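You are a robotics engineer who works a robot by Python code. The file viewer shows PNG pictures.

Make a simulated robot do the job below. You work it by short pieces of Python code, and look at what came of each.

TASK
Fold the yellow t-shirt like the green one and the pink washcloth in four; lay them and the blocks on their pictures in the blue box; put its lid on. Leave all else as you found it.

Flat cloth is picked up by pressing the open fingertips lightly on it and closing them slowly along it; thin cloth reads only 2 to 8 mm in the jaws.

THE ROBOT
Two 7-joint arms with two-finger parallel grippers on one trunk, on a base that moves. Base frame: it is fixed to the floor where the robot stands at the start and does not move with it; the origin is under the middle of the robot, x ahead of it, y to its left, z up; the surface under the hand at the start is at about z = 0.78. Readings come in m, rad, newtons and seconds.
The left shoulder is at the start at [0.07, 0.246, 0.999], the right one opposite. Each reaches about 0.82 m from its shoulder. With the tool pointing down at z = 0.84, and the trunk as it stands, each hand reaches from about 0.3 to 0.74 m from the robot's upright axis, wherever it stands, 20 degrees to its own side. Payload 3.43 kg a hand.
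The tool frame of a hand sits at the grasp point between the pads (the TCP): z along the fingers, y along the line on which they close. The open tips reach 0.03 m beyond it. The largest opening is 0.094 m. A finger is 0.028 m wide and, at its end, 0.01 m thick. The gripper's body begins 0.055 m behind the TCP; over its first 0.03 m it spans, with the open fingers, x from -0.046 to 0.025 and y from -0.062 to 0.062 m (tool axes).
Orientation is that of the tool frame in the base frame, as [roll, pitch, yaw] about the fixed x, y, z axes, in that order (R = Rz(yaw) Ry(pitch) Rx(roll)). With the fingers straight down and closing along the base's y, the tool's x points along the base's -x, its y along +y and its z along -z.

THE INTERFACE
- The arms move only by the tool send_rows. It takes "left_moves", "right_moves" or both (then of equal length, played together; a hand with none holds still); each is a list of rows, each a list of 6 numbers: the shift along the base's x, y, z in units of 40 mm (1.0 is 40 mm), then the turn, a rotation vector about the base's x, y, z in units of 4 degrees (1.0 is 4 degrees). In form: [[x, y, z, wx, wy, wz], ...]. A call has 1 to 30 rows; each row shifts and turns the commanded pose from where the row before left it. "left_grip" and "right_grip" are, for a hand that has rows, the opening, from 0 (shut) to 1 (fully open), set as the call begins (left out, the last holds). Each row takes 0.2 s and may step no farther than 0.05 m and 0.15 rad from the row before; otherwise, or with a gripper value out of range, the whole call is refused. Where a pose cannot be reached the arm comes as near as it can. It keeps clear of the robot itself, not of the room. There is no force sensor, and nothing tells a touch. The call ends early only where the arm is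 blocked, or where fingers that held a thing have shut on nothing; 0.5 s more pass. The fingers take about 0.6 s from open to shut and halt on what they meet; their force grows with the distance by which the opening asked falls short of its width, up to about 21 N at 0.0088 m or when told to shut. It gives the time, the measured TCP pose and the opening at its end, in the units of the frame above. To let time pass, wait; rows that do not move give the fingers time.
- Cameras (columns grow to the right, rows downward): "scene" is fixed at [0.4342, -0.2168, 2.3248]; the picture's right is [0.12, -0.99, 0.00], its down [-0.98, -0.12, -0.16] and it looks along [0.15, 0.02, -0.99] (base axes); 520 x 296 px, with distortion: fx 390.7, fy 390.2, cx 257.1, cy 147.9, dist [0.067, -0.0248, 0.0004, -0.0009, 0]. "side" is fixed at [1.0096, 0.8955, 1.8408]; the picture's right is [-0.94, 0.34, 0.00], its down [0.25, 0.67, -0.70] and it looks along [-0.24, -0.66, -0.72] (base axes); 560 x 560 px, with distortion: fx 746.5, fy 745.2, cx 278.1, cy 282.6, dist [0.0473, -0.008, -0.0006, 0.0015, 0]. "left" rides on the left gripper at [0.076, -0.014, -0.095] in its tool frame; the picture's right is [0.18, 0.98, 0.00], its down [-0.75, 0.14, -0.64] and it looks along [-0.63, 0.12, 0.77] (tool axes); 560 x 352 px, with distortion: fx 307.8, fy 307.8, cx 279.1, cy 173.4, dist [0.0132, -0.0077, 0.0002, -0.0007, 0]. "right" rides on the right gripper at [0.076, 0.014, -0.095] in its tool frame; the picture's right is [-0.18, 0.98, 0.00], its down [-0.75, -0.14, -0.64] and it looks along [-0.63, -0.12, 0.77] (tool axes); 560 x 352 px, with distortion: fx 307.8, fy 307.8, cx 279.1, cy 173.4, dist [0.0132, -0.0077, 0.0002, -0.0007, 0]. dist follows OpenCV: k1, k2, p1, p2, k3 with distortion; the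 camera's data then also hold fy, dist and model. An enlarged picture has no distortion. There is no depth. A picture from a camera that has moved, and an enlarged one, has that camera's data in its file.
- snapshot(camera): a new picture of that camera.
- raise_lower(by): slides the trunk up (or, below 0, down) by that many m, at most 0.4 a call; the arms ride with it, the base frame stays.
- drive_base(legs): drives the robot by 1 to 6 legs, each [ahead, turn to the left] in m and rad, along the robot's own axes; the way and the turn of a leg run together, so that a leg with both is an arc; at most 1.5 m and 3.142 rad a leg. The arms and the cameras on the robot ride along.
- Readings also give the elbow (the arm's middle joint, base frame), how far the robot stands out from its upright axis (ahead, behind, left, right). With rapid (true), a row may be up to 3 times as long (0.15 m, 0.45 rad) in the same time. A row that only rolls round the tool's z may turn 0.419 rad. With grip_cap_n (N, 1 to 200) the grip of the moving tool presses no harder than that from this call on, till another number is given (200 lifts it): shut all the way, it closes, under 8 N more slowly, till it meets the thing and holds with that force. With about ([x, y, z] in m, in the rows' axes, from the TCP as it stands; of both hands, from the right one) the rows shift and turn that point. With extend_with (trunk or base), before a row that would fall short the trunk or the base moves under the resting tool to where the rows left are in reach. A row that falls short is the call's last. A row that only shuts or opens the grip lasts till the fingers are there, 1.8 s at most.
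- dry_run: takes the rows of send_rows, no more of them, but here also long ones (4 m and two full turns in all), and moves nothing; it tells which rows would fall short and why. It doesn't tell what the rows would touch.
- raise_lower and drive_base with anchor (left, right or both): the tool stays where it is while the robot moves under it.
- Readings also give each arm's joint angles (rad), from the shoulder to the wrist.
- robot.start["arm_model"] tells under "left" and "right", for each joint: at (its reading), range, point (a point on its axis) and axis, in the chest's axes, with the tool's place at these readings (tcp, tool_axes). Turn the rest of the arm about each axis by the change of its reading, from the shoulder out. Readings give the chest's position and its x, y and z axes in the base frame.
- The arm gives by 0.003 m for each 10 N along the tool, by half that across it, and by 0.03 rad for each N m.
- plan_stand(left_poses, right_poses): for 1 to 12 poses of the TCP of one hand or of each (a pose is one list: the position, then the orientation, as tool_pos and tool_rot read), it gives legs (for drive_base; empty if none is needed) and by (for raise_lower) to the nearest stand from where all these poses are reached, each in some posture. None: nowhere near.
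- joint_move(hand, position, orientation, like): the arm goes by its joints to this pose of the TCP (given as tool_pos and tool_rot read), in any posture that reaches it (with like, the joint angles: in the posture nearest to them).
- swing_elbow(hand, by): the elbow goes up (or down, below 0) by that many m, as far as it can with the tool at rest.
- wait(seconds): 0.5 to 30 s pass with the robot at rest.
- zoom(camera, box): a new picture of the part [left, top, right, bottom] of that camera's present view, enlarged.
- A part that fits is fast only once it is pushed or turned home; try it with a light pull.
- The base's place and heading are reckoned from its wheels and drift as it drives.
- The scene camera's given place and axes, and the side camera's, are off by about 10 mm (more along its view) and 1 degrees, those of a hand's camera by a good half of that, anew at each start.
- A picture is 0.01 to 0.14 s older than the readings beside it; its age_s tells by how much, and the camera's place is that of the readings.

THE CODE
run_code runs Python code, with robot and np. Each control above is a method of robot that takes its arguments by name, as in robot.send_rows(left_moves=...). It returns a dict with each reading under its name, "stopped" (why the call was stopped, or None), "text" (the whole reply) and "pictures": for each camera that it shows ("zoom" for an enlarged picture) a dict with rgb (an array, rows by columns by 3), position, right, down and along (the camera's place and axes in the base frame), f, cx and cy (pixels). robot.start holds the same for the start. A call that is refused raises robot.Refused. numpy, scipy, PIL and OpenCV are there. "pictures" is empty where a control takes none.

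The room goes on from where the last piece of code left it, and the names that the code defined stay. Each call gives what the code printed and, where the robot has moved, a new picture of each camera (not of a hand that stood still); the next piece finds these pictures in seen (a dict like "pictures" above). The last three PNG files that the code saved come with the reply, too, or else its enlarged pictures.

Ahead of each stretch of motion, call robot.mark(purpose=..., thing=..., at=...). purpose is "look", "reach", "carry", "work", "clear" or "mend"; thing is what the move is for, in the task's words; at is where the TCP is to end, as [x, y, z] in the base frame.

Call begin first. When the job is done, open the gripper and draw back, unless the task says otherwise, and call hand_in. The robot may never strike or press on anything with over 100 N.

Request:
begin()

```text
The code runs in /workdir/runs/start0.
t: 0.0
left_tool_pos: [0.4299, 0.1834, 0.938]
left_tool_rot: [-3.142, 0.0, -3.142]
left_grip_width: 0.094
left_joint angles: [2.621, 0.726, 0.77, 2.005, -0.424, -1.595, 1.356]
left_elbow: [0.203, 0.423, 1.188]
right_tool_pos: [0.546, -0.2152, 0.9442]
right_tool_rot: [-3.138, 0.002, -3.136]
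right_grip_width: 0.094
right_joint angles: [2.663, 0.023, 0.108, 1.511, 0.305, -1.365, 0.499]
right_elbow: [0.23, -0.25, 1.242]
trunk travel left (down, up): [-0.579, 0.261]
robot x, y, heading: [-0.0018, 0.0002, -0.0]
stands out: [0.6, 0.27, 0.5, 0.31]
chest position: [0.0001, -0.0, 0.9987]
chest axes: [[1.0, 0.0, -0.0001], [0.0, 1.0, 0.0], [0.0001, 0.0, 1.0]]
at 0 s; pictures: scene, right, left, side
```

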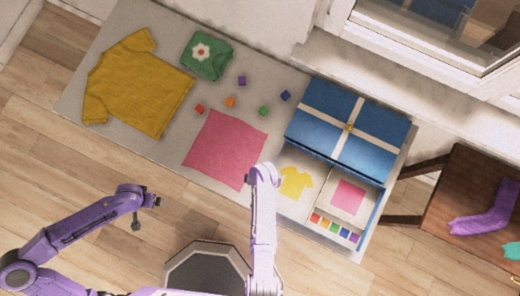

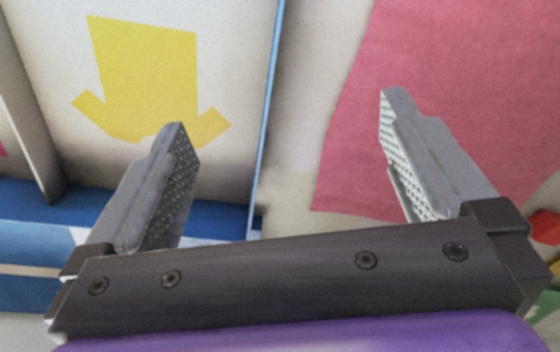

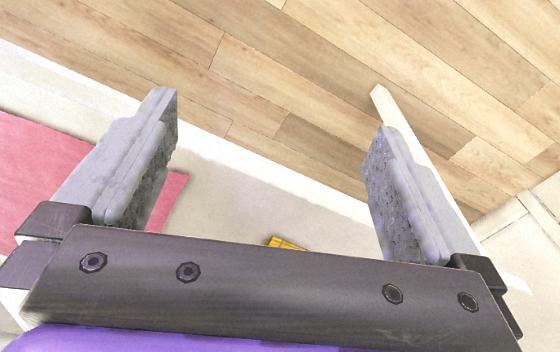

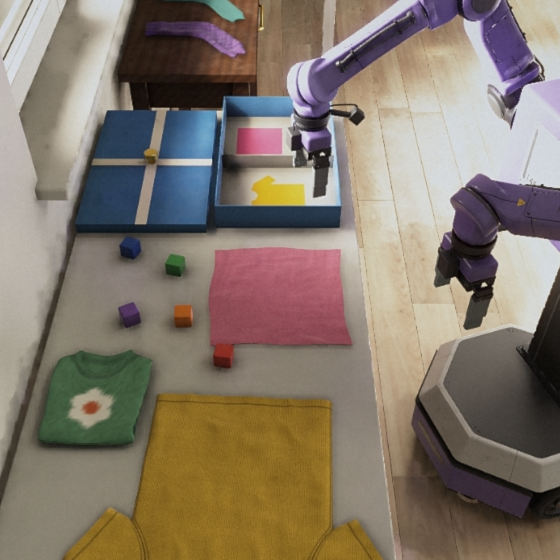

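```python
from PIL import Image
import cv2
print(robot.start.keys())
for k,v in robot.start['pictures'].items():
    print(k,{kk:(vv if kk!='rgb' else vv.shape) for kk,vv in v.items()})
print(robot.start['arm_model'])
z1=robot.zoom(camera='scene',box=[50,0,260,170])
z2=robot.zoom(camera='scene',box=[160,50,330,210])
z3=robot.zoom(camera='scene',box=[265,60,430,270])
print(z1['text'])
```

```text
dict_keys(['stopped', 'text', 't', 'left_tool_pos', 'left_tool_rot', 'left_grip_width', 'left_joint angles', 'left_elbow', 'right_tool_pos', 'right_tool_rot', 'right_grip_width', 'right_joint angles', 'right_elbow', 'trunk travel left (down, up)', 'robot x, y, heading', 'stands out', 'chest position', 'chest axes', 'pictures', 'arm_model'])
scene {'position': array([ 0.4342, -0.2168,  2.3248]), 'right': array([ 0.1182, -0.993 ,  0.    ]), 'down': array([-0.9808, -0.1168, -0.156 ]), 'along': array([ 0.1549,  0.0184, -0.9878]), 'f': 390.7, 'cx': 257.1, 'cy': 147.9, 'fy': 390.2, 'dist': array([ 0.067 , -0.0248,  0.0004, -0.0009,  0.    ]), 'model': 'radial', 'age_s': 0.036, 'rgb': (296, 520, 3)}
right {'position': array([ 0.4702, -0.1999,  1.0385]), 'right': array([ 0.1794,  0.9838, -0.0015]), 'down': array([ 0.7521, -0.1362,  0.6448]), 'along': array([ 0.6342, -0.1168, -0.7643]), 'f': 307.8, 'cx': 279.1, 'cy': 173.4, 'fy': 307.8, 'dist': array([ 0.0132, -0.0077,  0.0002, -0.0007,  0.    ]), 'model': 'radial', 'age_s': 0.023, 'rgb': (352, 560, 3)}
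left {'position': array([0.3546, 0.1683, 1.0327]), 'right': array([-0.183 ,  0.9832,  0.0011]), 'down': array([0.7521, 0.1393, 0.6442]), 'along': array([ 0.6332,  0.1187, -0.7648]), 'f': 307.8, 'cx': 279.1, 'cy': 173.4, 'fy': 307.8, 'dist': array([ 0.0132, -0.0077,  0.0002, -0.0007,  0.    ]), 'model': 'radial', 'age_s': 0.034, 'rgb': (352, 560, 3)}
side {'position': array([1.0096, 0.8955, 1.8408]), 'right': array([-0.9394,  0.3429,  0.    ]), 'down': array([ 0.2455,  0.6727, -0.698 ]), 'along': array([-0.2393, -0.6557, -0.7161]), 'f': 746.5, 'cx': 278.1, 'cy': 282.6, 'fy': 745.2, 'dist': array([ 0.0473, -0.008 , -0.0006,  0.0015,  0.    ]), 'model': 'radial', 'age_s': 0.079, 'rgb': (560, 560, 3)}
{'left': {'at': [2.62218, 0.72676, 0.76952, 2.00591, -0.42359, -1.59453, 1.35612], 'range': [[-1.15192, 2.96706], [-0.40143, 2.56563], [-2.56563, 2.56563], [0.03491, 2.51327], [-2.86234, 2.86234], [-2.86234, 2.86234], [-3.00197, 3.00197]], 'point': [[0.0699, 0.177, 0.0001], [0.0699, 0.2462, 0.0001], [0.1021, 0.3039, 0.0565], [0.2025, 0.4232, 0.1893], [0.2892, 0.3541, 0.1824], [0.4296, 0.1832, 0.1295], [0.4296, 0.1832, 0.0745]], 'axis': [[0.0, -1.0, 0.0], [-0.8682, 0.0, 0.4962], [-0.3708, -0.6644, -0.6489], [0.3673, 0.5368, -0.7595], [-0.6172, 0.7516, 0.2328], [-0.8463, -0.1842, 0.4998], [-0.0003, -0.0008, 1.0]], 'slides': [False, False, False, False, False, False, False], 'tcp': [0.4296, 0.1833, -0.0605], 'tool_axes': [[-1.0, 0.0008, -0.0003], [0.0008, 1.0, 0.0008], [0.0003, 0.0008, -1.0]]}, 'right': {'at': [2.66267, 0.02304, 0.10908, 1.51215, 0.30578, -1.36432, 0.49951], 'range': [[-1.15192, 2.96706], [-0.40143, 2.56563], [-2.56563, 2.56563], [0.03491, 2.51327], [-2.86234, 2.86234], [-2.86234, 2.86234], [-3.00197, 3.00197]], 'point': [[0.0699, -0.1771, 0.0001], [0.0699, -0.2463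, 0.0001], [0.1099, -0.2483, 0.0771], [0.2294, -0.2498, 0.2435], [0.3388, -0.2392, 0.2274], [0.5455, -0.2148, 0.1357], [0.5456, -0.2149, 0.0807]], 'axis': [[0.0, -1.0, 0.0], [0.8875, 0.0, -0.4608], [0.4606, -0.023, 0.8873], [-0.086, 0.9938, 0.0705], [0.9089, 0.1073, -0.4031], [0.4193, -0.7594, -0.4976], [0.0012, -0.0027, -1.0]], 'slides': [False, False, False, False, False, False, False], 'tcp': [0.5458, -0.2153, -0.0543], 'tool_axes': [[-1.0, -0.005, -0.0012], [-0.005, 1.0, -0.0027], [0.0012, -0.0027, -1.0]]}}
1.75 times; it has an f, cx and cy of its own
at 0 s; pictures: 002_zoom.png, 003_zoom.png, 004_zoom.png
```

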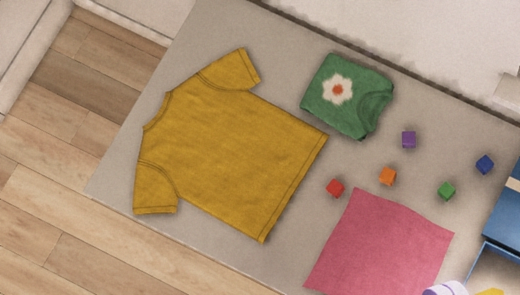

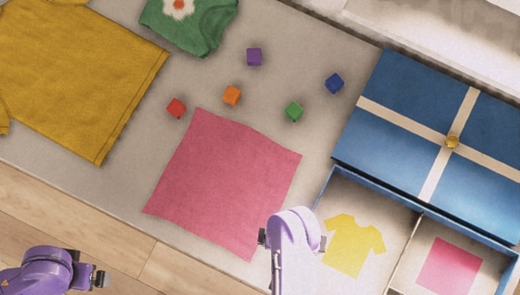

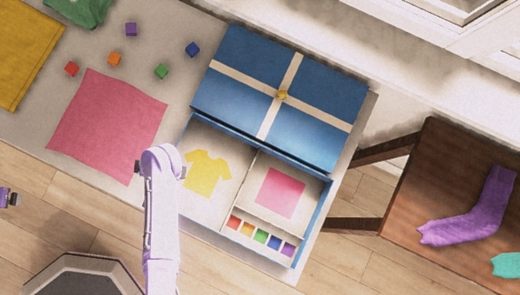

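```python
def zs(cam,box,name=None,scale=2):
    z=robot.zoom(camera=cam,box=box)['pictures']['zoom']
    if name:
        im=Image.fromarray(z['rgb']); im=im.resize((im.width*scale,im.height*scale),Image.BICUBIC); im.save(name)
    return z
zg=zs('scene',[162,28,252,84],'a.png')
zg2=zs('side',[30,335,170,475],'b.png')
zb2=zs('side',[200,85,360,245],'c.png')
print({k:v for k,v in zg.items() if k!='rgb'})
```

```text
{'position': array([ 0.4342, -0.2168,  2.3248]), 'right': array([ 0.1182, -0.993 ,  0.    ]), 'down': array([-0.9808, -0.1168, -0.156 ]), 'along': array([ 0.1549,  0.0184, -0.9878]), 'f': 2071.4, 'cx': 523.9, 'cy': 632.7, 'age_s': 0.036}
at 0 s; pictures: a.png, b.png, c.png
```

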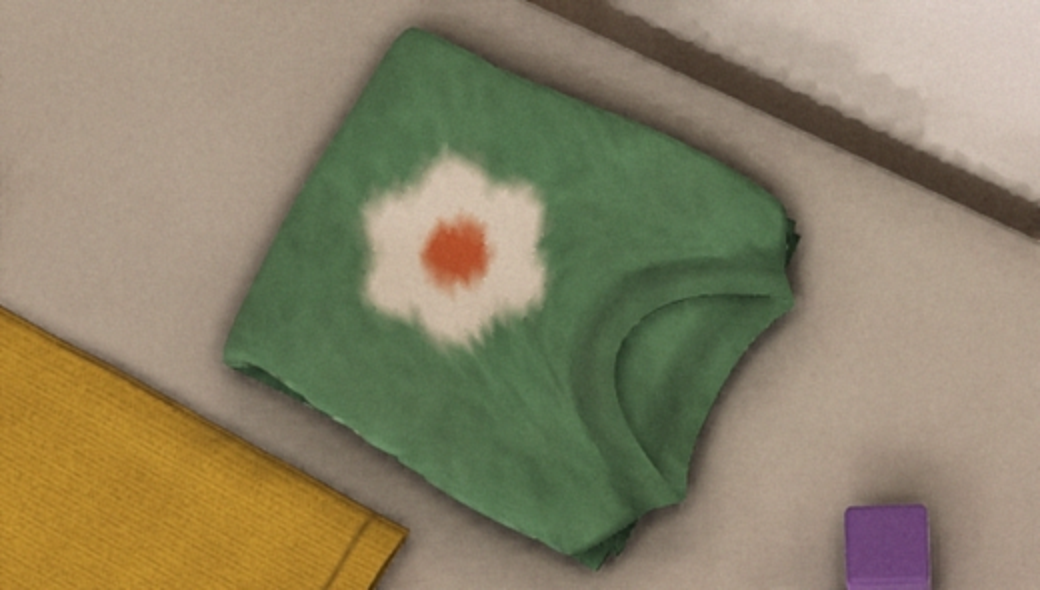

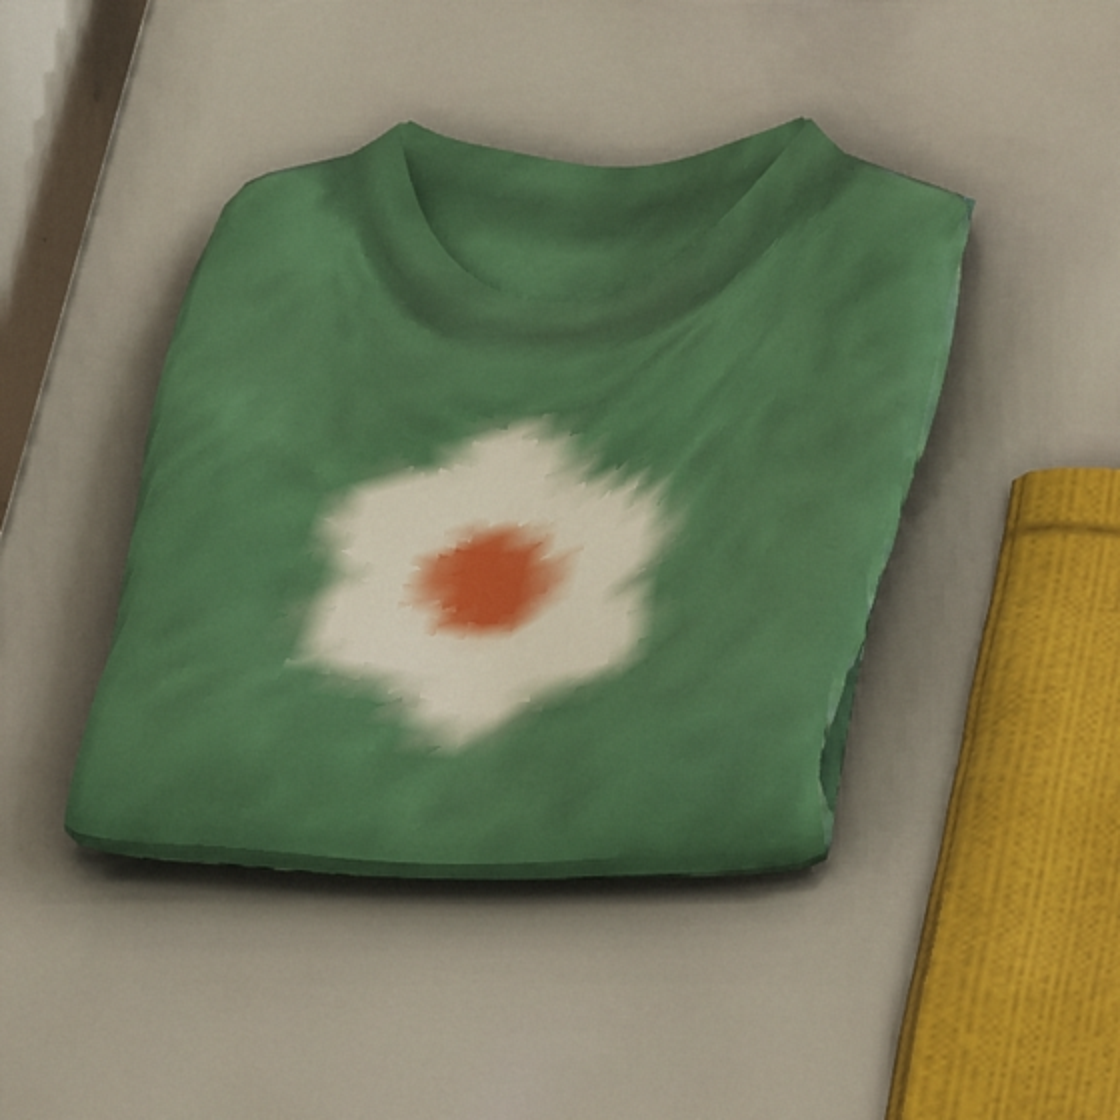

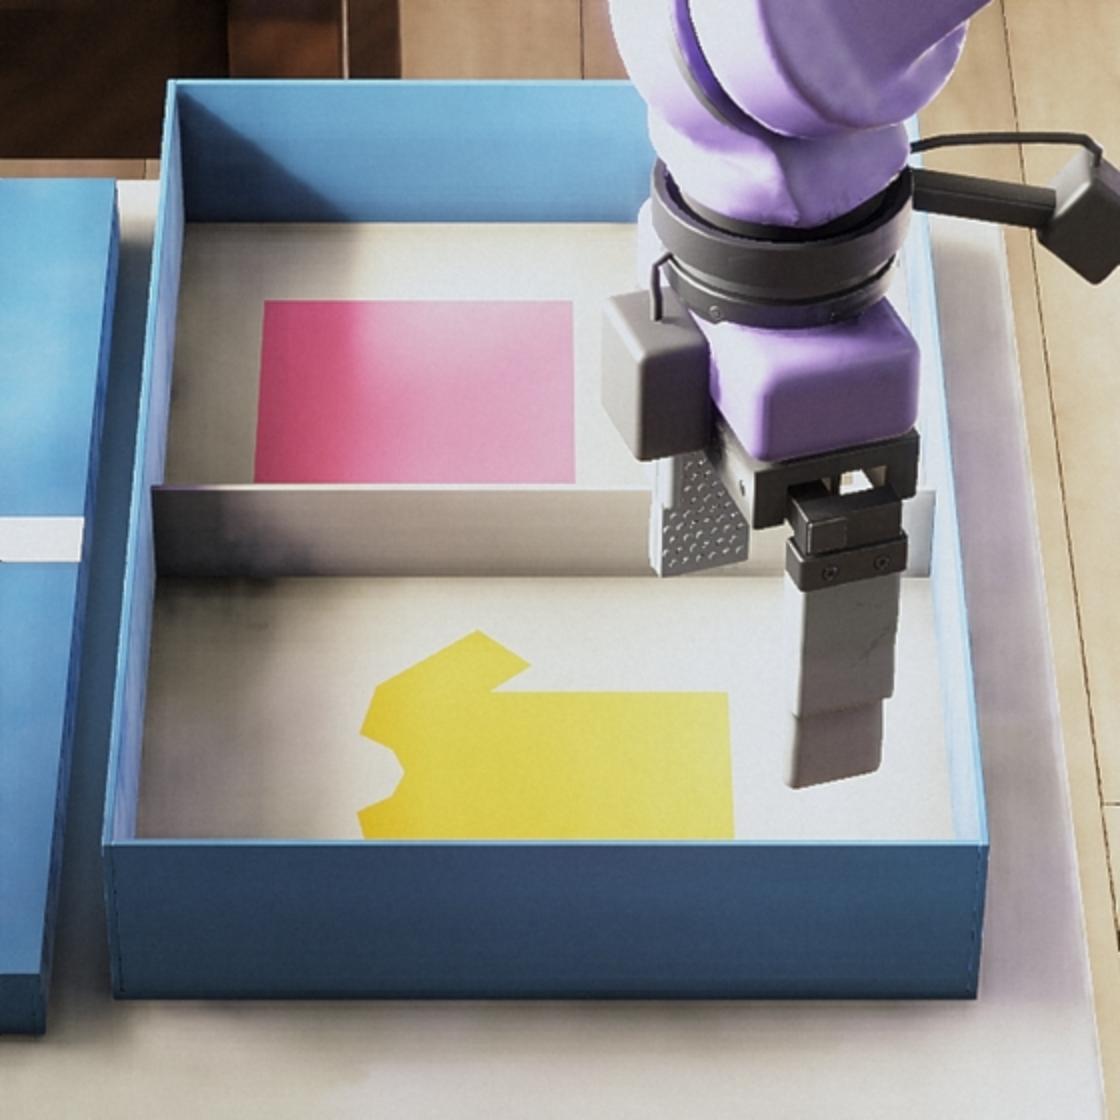

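```python
zy=zs('scene',[55,20,265,140],'a.png')
zb=zs('scene',[250,145,430,255],'b.png')
zy2=zs('side',[100,380,400,560],'c.png')
```

```text
at 0 s; pictures: a.png, b.png, c.png
```

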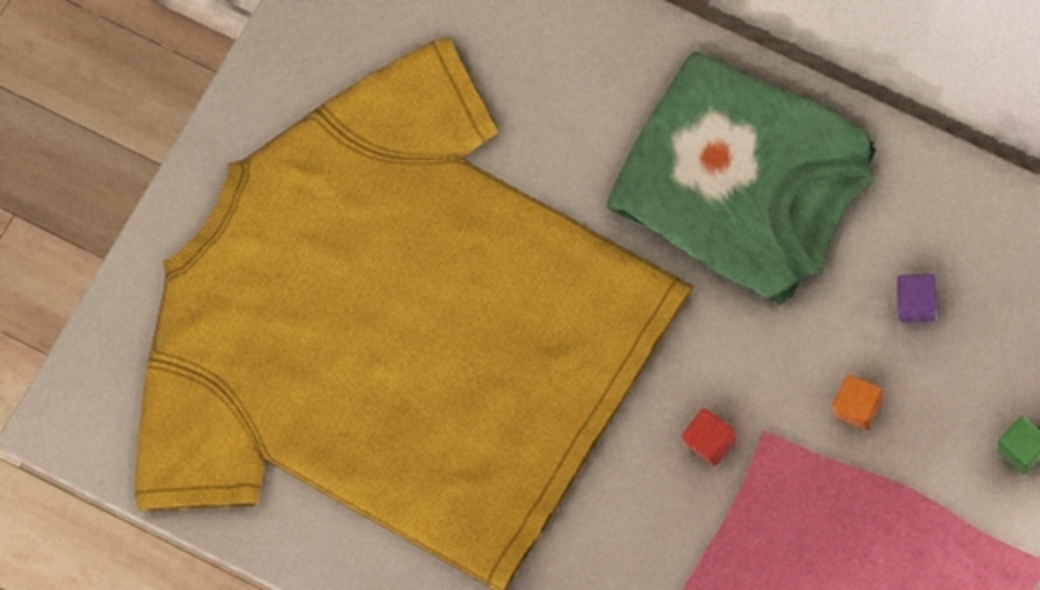

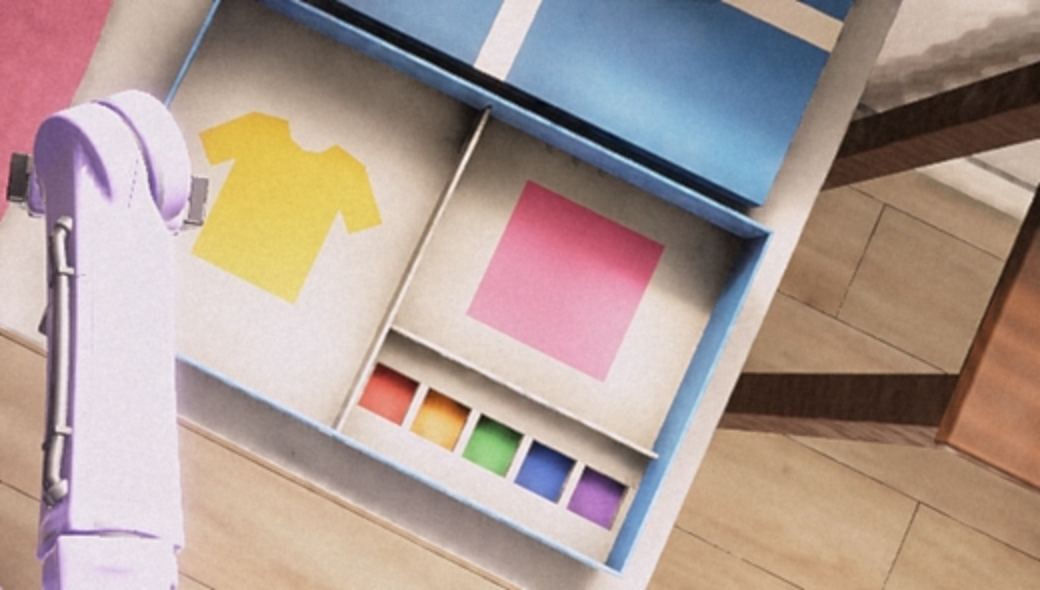

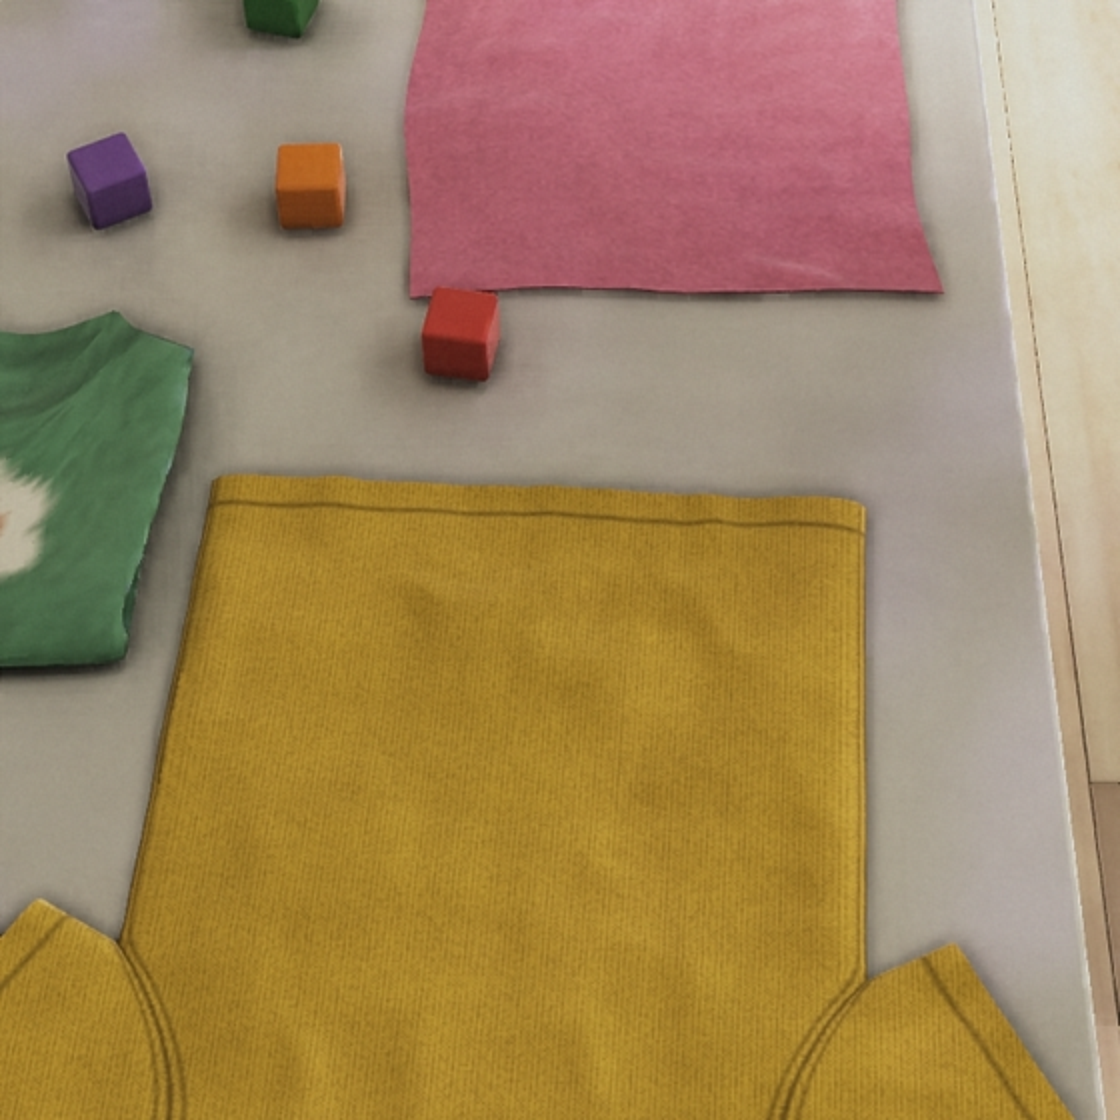

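```python
from scipy.spatial.transform import Rotation as Rot
from scipy.optimize import least_squares
def camR(p):
    M=np.stack([p['right'],p['down'],p['along']],1)
    U,_,Vt=np.linalg.svd(M); return U@Vt
def Kd(p):
    K=np.array([[p['f'],0,p['cx']],[0,p.get('fy',p['f']),p['cy']],[0,0,1.]])
    d=np.array(p['dist'],float) if 'dist' in p and p['dist'] is not None else np.zeros(5)
    return K,d
def ray(p,u,v):
    K,d=Kd(p)
    n=cv2.undistortPoints(np.array([[[u,v]]],float),K,d)[0,0]
    r=camR(p)@np.array([n[0],n[1],1.]); return np.array(p['position'],float),r/np.linalg.norm(r)
def hit(p,u,v,z):
    o,r=ray(p,u,v); return o+r*(z-o[2])/r[2]
def proj(p,P):
    K,d=Kd(p); P=np.atleast_2d(np.array(P,float))
    Q=(P-p['position'])@camR(p)
    return cv2.projectPoints(Q.reshape(-1,1,3),np.zeros(3),np.zeros(3),K,d)[0].reshape(-1,2)
def tri(obs):
    A=np.zeros((3,3));b=np.zeros(3);rs=[]
    for p,u,v in obs:
        o,r=ray(p,u,v);M=np.eye(3)-np.outer(r,r);A+=M;b+=M@o;rs.append((o,M))
    X=np.linalg.solve(A,b); return X,[np.linalg.norm(M@(X-o)) for o,M in rs]
h=lambda a:(a+0.5)/2-0.5
# shared points
pairs={'hem far':((zy,691,288),(zy2,216,477)),'hem near':((zy,504,592),(zy2,866,503)),'pink FL':((zy,763,431),(zy2,411,298)),
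'sleeve far':((zy,498,131),(zy2,40,899)),'sleeve near':((zy,259,503),(zy2,955,944)),
'pinkpic far right':((zb,665,246),(zb2,265,301)),'pinkpic near right':((zb,604,381),(zb2,573,301)),
'shirtpic hem':((zb,296,304),(zb2,728,693)),'box top FR':((zb,772,233),(zb2,169,80))}
for k,(a,b) in pairs.items():
    X,e=tri([(a[0],h(a[1]),h(a[2])),(b[0],h(b[1]),h(b[2]))]); print(k,X.round(4),np.round(e,4))
```

```text
hem far [0.9397 0.097  0.7662] [0.0026 0.0026]
hem near [0.6618 0.2133 0.766 ] [0.0006 0.0006]
pink FL [0.8238 0.0209 0.763 ] [0.0012 0.0012]
sleeve far [1.0589 0.2804 0.765 ] [0.0029 0.0029]
sleeve near [0.7121 0.4269 0.7635] [0.0005 0.0005]
pinkpic far right [ 0.559  -0.6375  0.7635] [0.0006 0.0006]
pinkpic near right [ 0.4551 -0.6004  0.7631] [0.0014 0.0014]
shirtpic hem [ 0.4844 -0.3716  0.7618] [0.0009 0.0009]
box top FR [ 0.573  -0.6965  0.8229] [0. 0.]
at 0 s; pictures: none, as the robot has not moved
```

```python
S=robot.start
def pose(r,hand): return np.array(r[hand+'_tool_pos'],float),Rot.from_euler('xyz',r[hand+'_tool_rot']).as_matrix()
def fingerpts(r,hand):
    p,R=pose(r,hand); w=r[hand+'_grip_width']/2
    return {(sx,sy,o):p+R@np.array([sx*0.014,sy*(w+o*0.01),0.03]) for sx in(-1,1) for sy in(-1,1) for o in (0,1)}
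def show(pic,pts,name,scale=2,labels=None):
    im=cv2.resize(pic['rgb'],None,fx=scale,fy=scale,interpolation=cv2.INTER_CUBIC).copy()
    if len(pts):
      for i,q in enumerate(proj(pic,pts)):
        q=((q+0.5)*scale-0.5)
        if np.abs(q).max()>1e5: continue
        cv2.circle(im,(int(round(q[0])),int(round(q[1]))),3,(255,0,0),-1)
        if labels is not None: cv2.putText(im,str(labels[i]),(int(q[0])+4,int(q[1])-4),0,0.5,(0,255,255),1)
    Image.fromarray(im).save(name)
za=zs('side',[270,120,364,214]); zl=zs('side',[425,245,519,339]); zsl=zs('scene',[100,170,188,220])
fr=fingerpts(S,'right'); fl=fingerpts(S,'left')
show(za,list(fr.values()),'a.png',labels=list(fr.keys())); show(zl,list(fl.values()),'b.png',labels=list(fl.keys())); show(zsl,list(fl.values()),'c.png',labels=list(fl.keys()))
```

```text
at 0 s; pictures: a.png, b.png, c.png
```

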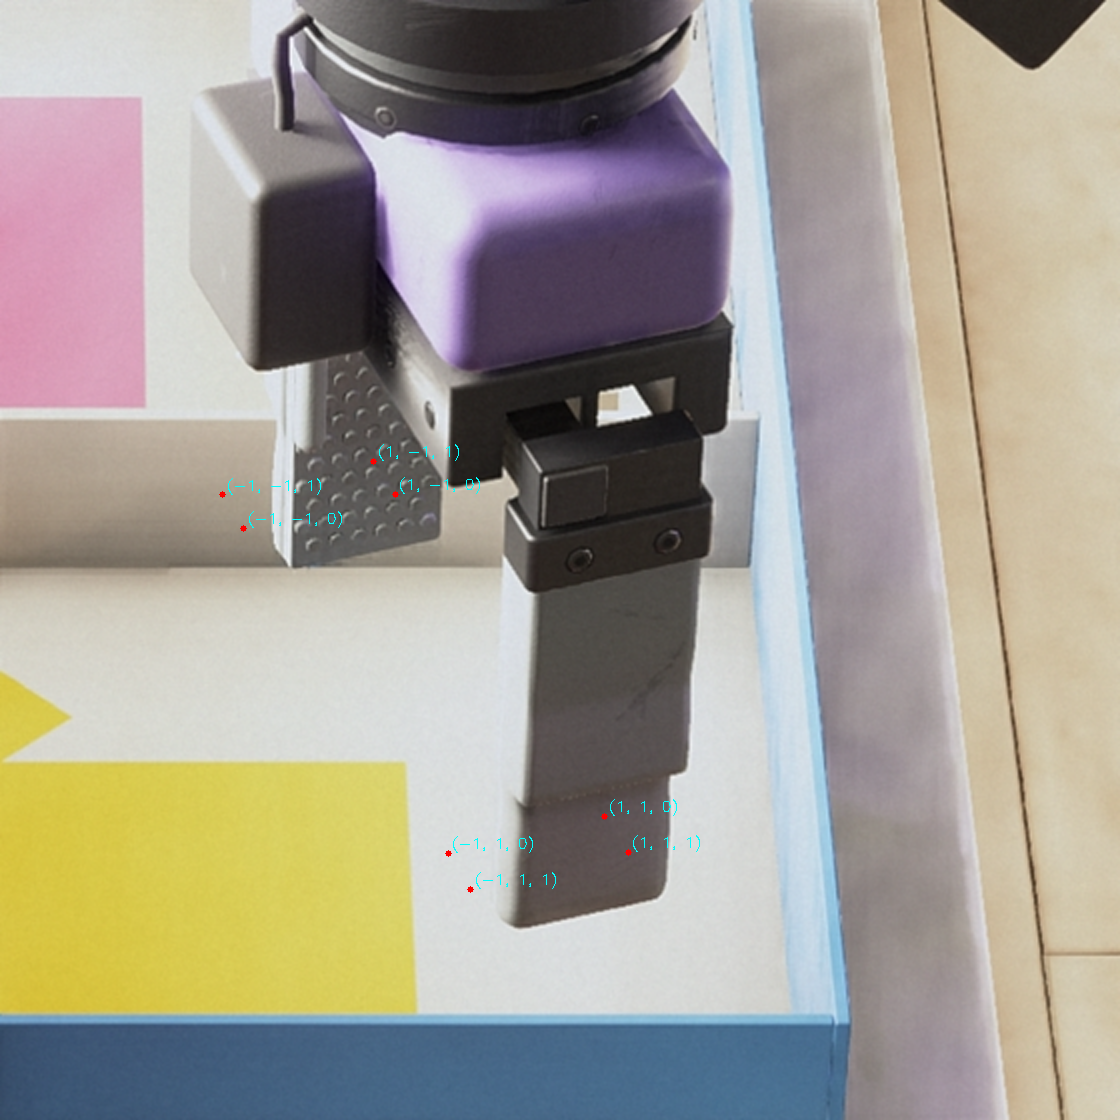

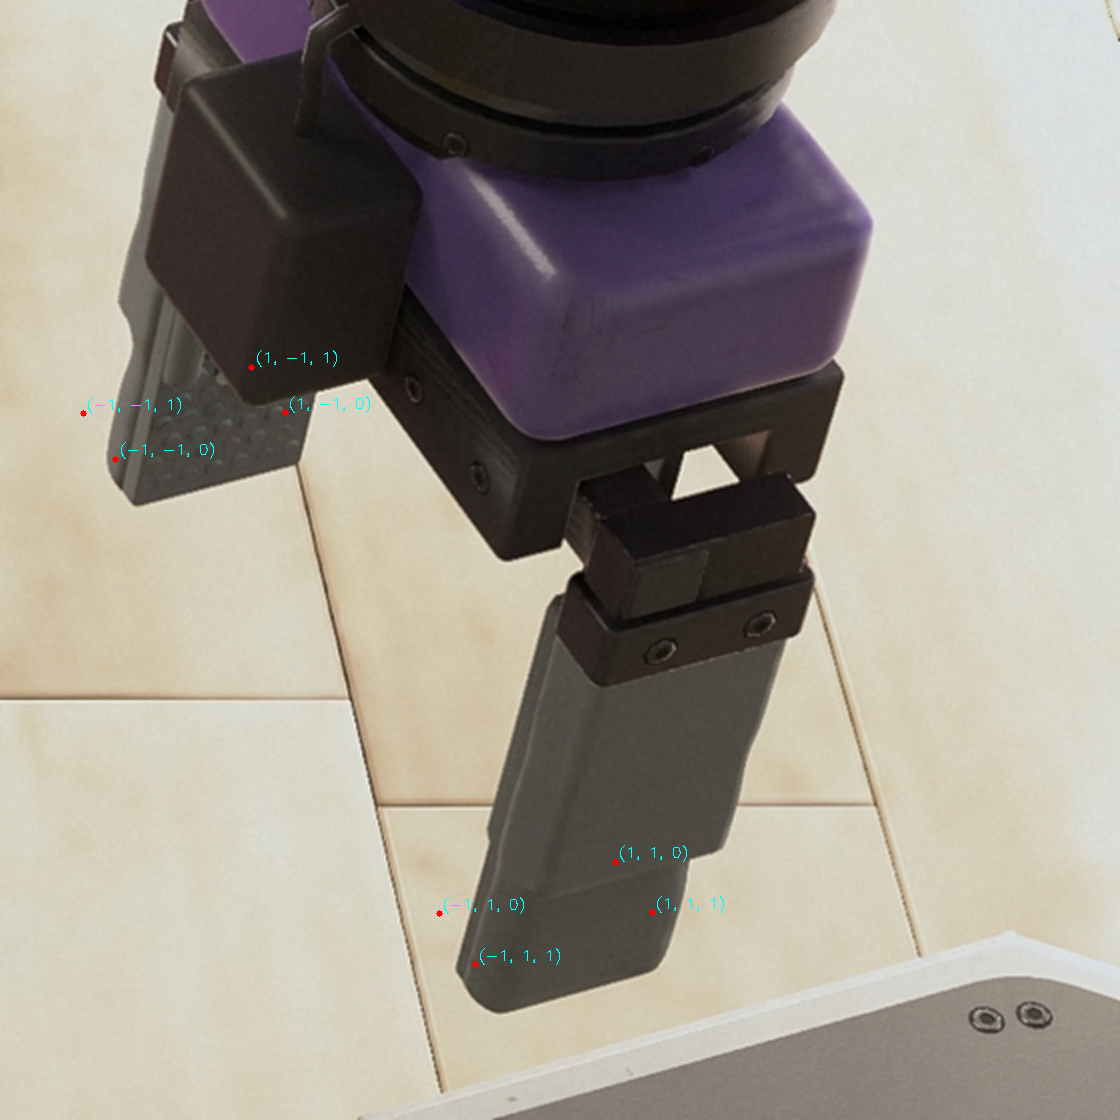

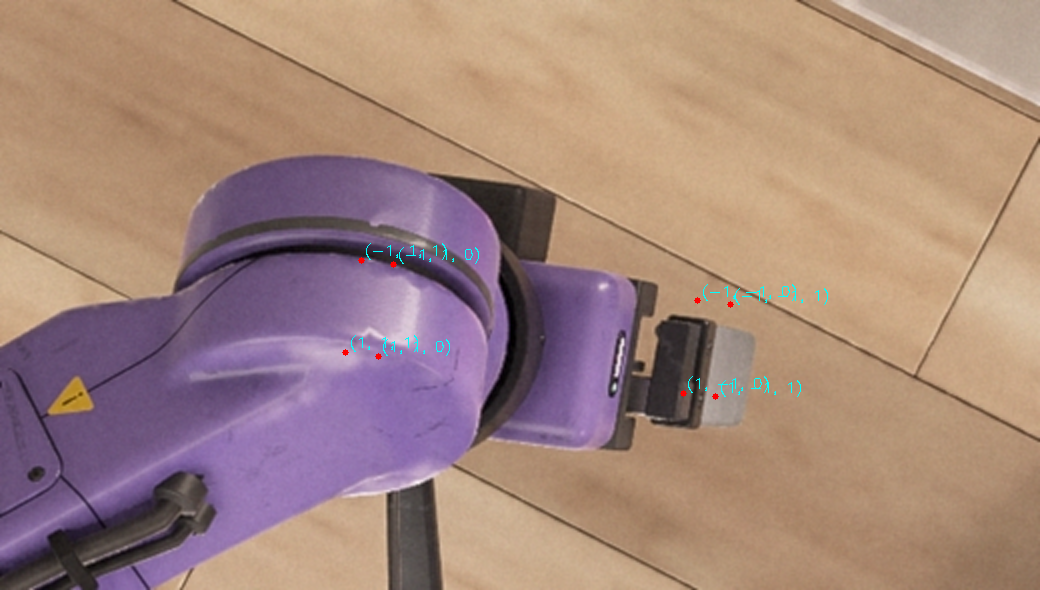

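```python
pr=S['pictures']['right']; pl=S['pictures']['left']
show(pr,list(fr.values()),'a.png',labels=['']*8); show(pl,list(fl.values()),'b.png',labels=['']*8)
zp=zs('side',[105,215,375,385],'c.png')
```

```text
at 0 s; pictures: a.png, b.png, c.png
```

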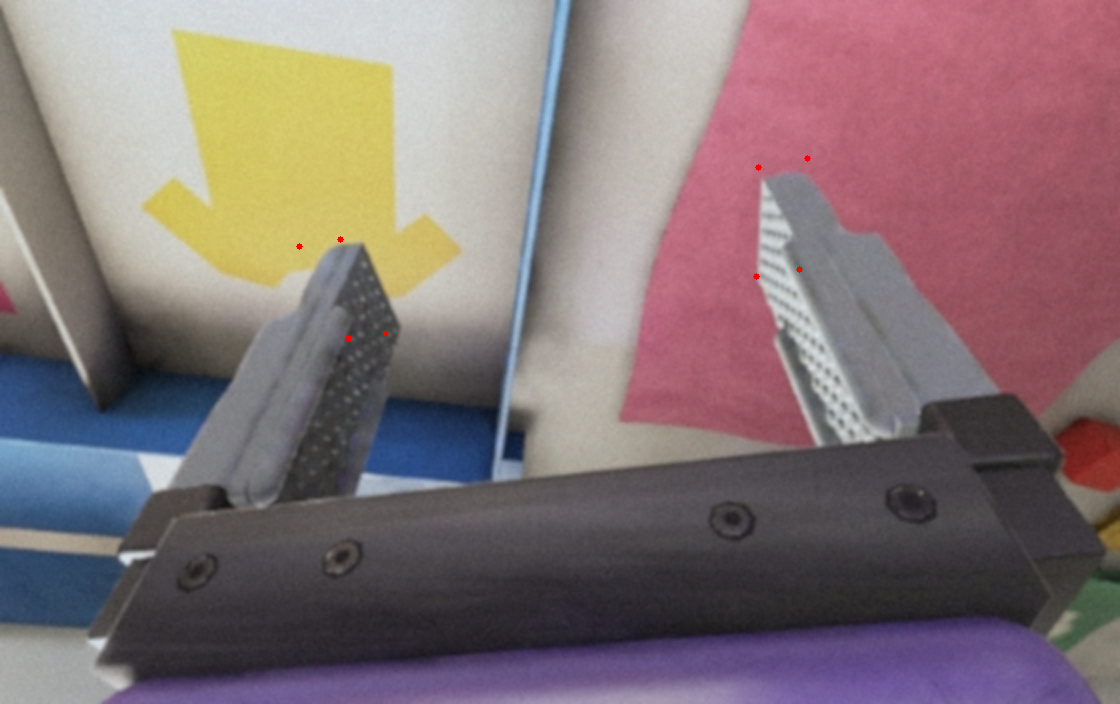

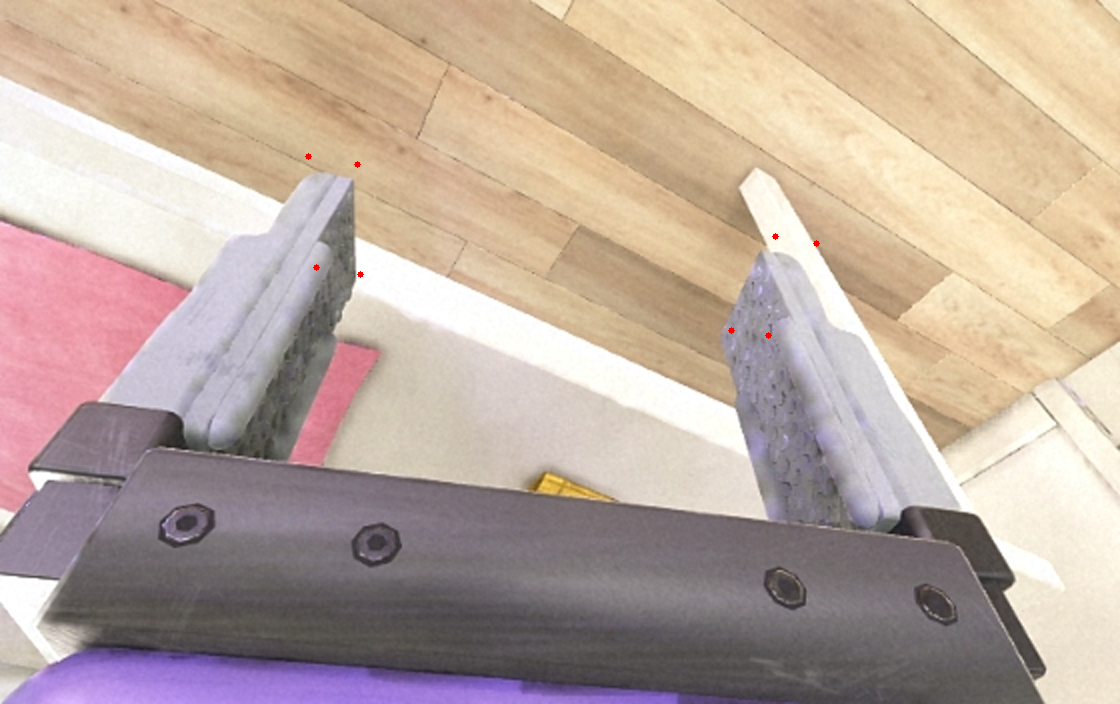

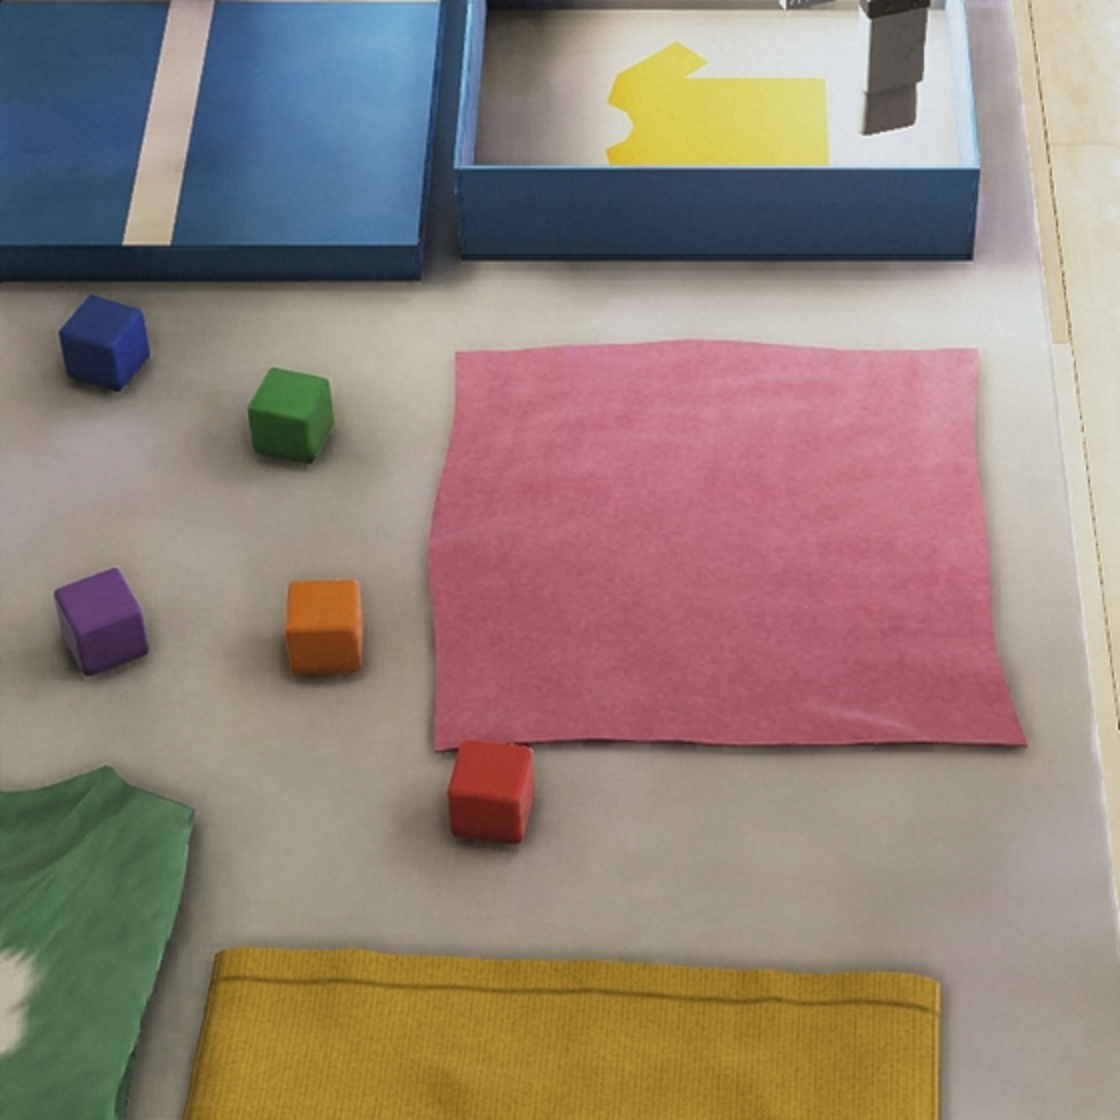

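```python
zps=zs('scene',[130,70,350,195],'a.png')
zls=zs('scene',[240,70,440,185],'b.png')
zl2=zs('side',[68,95,228,255],'c.png')
```

```text
at 0 s; pictures: a.png, b.png, c.png
```

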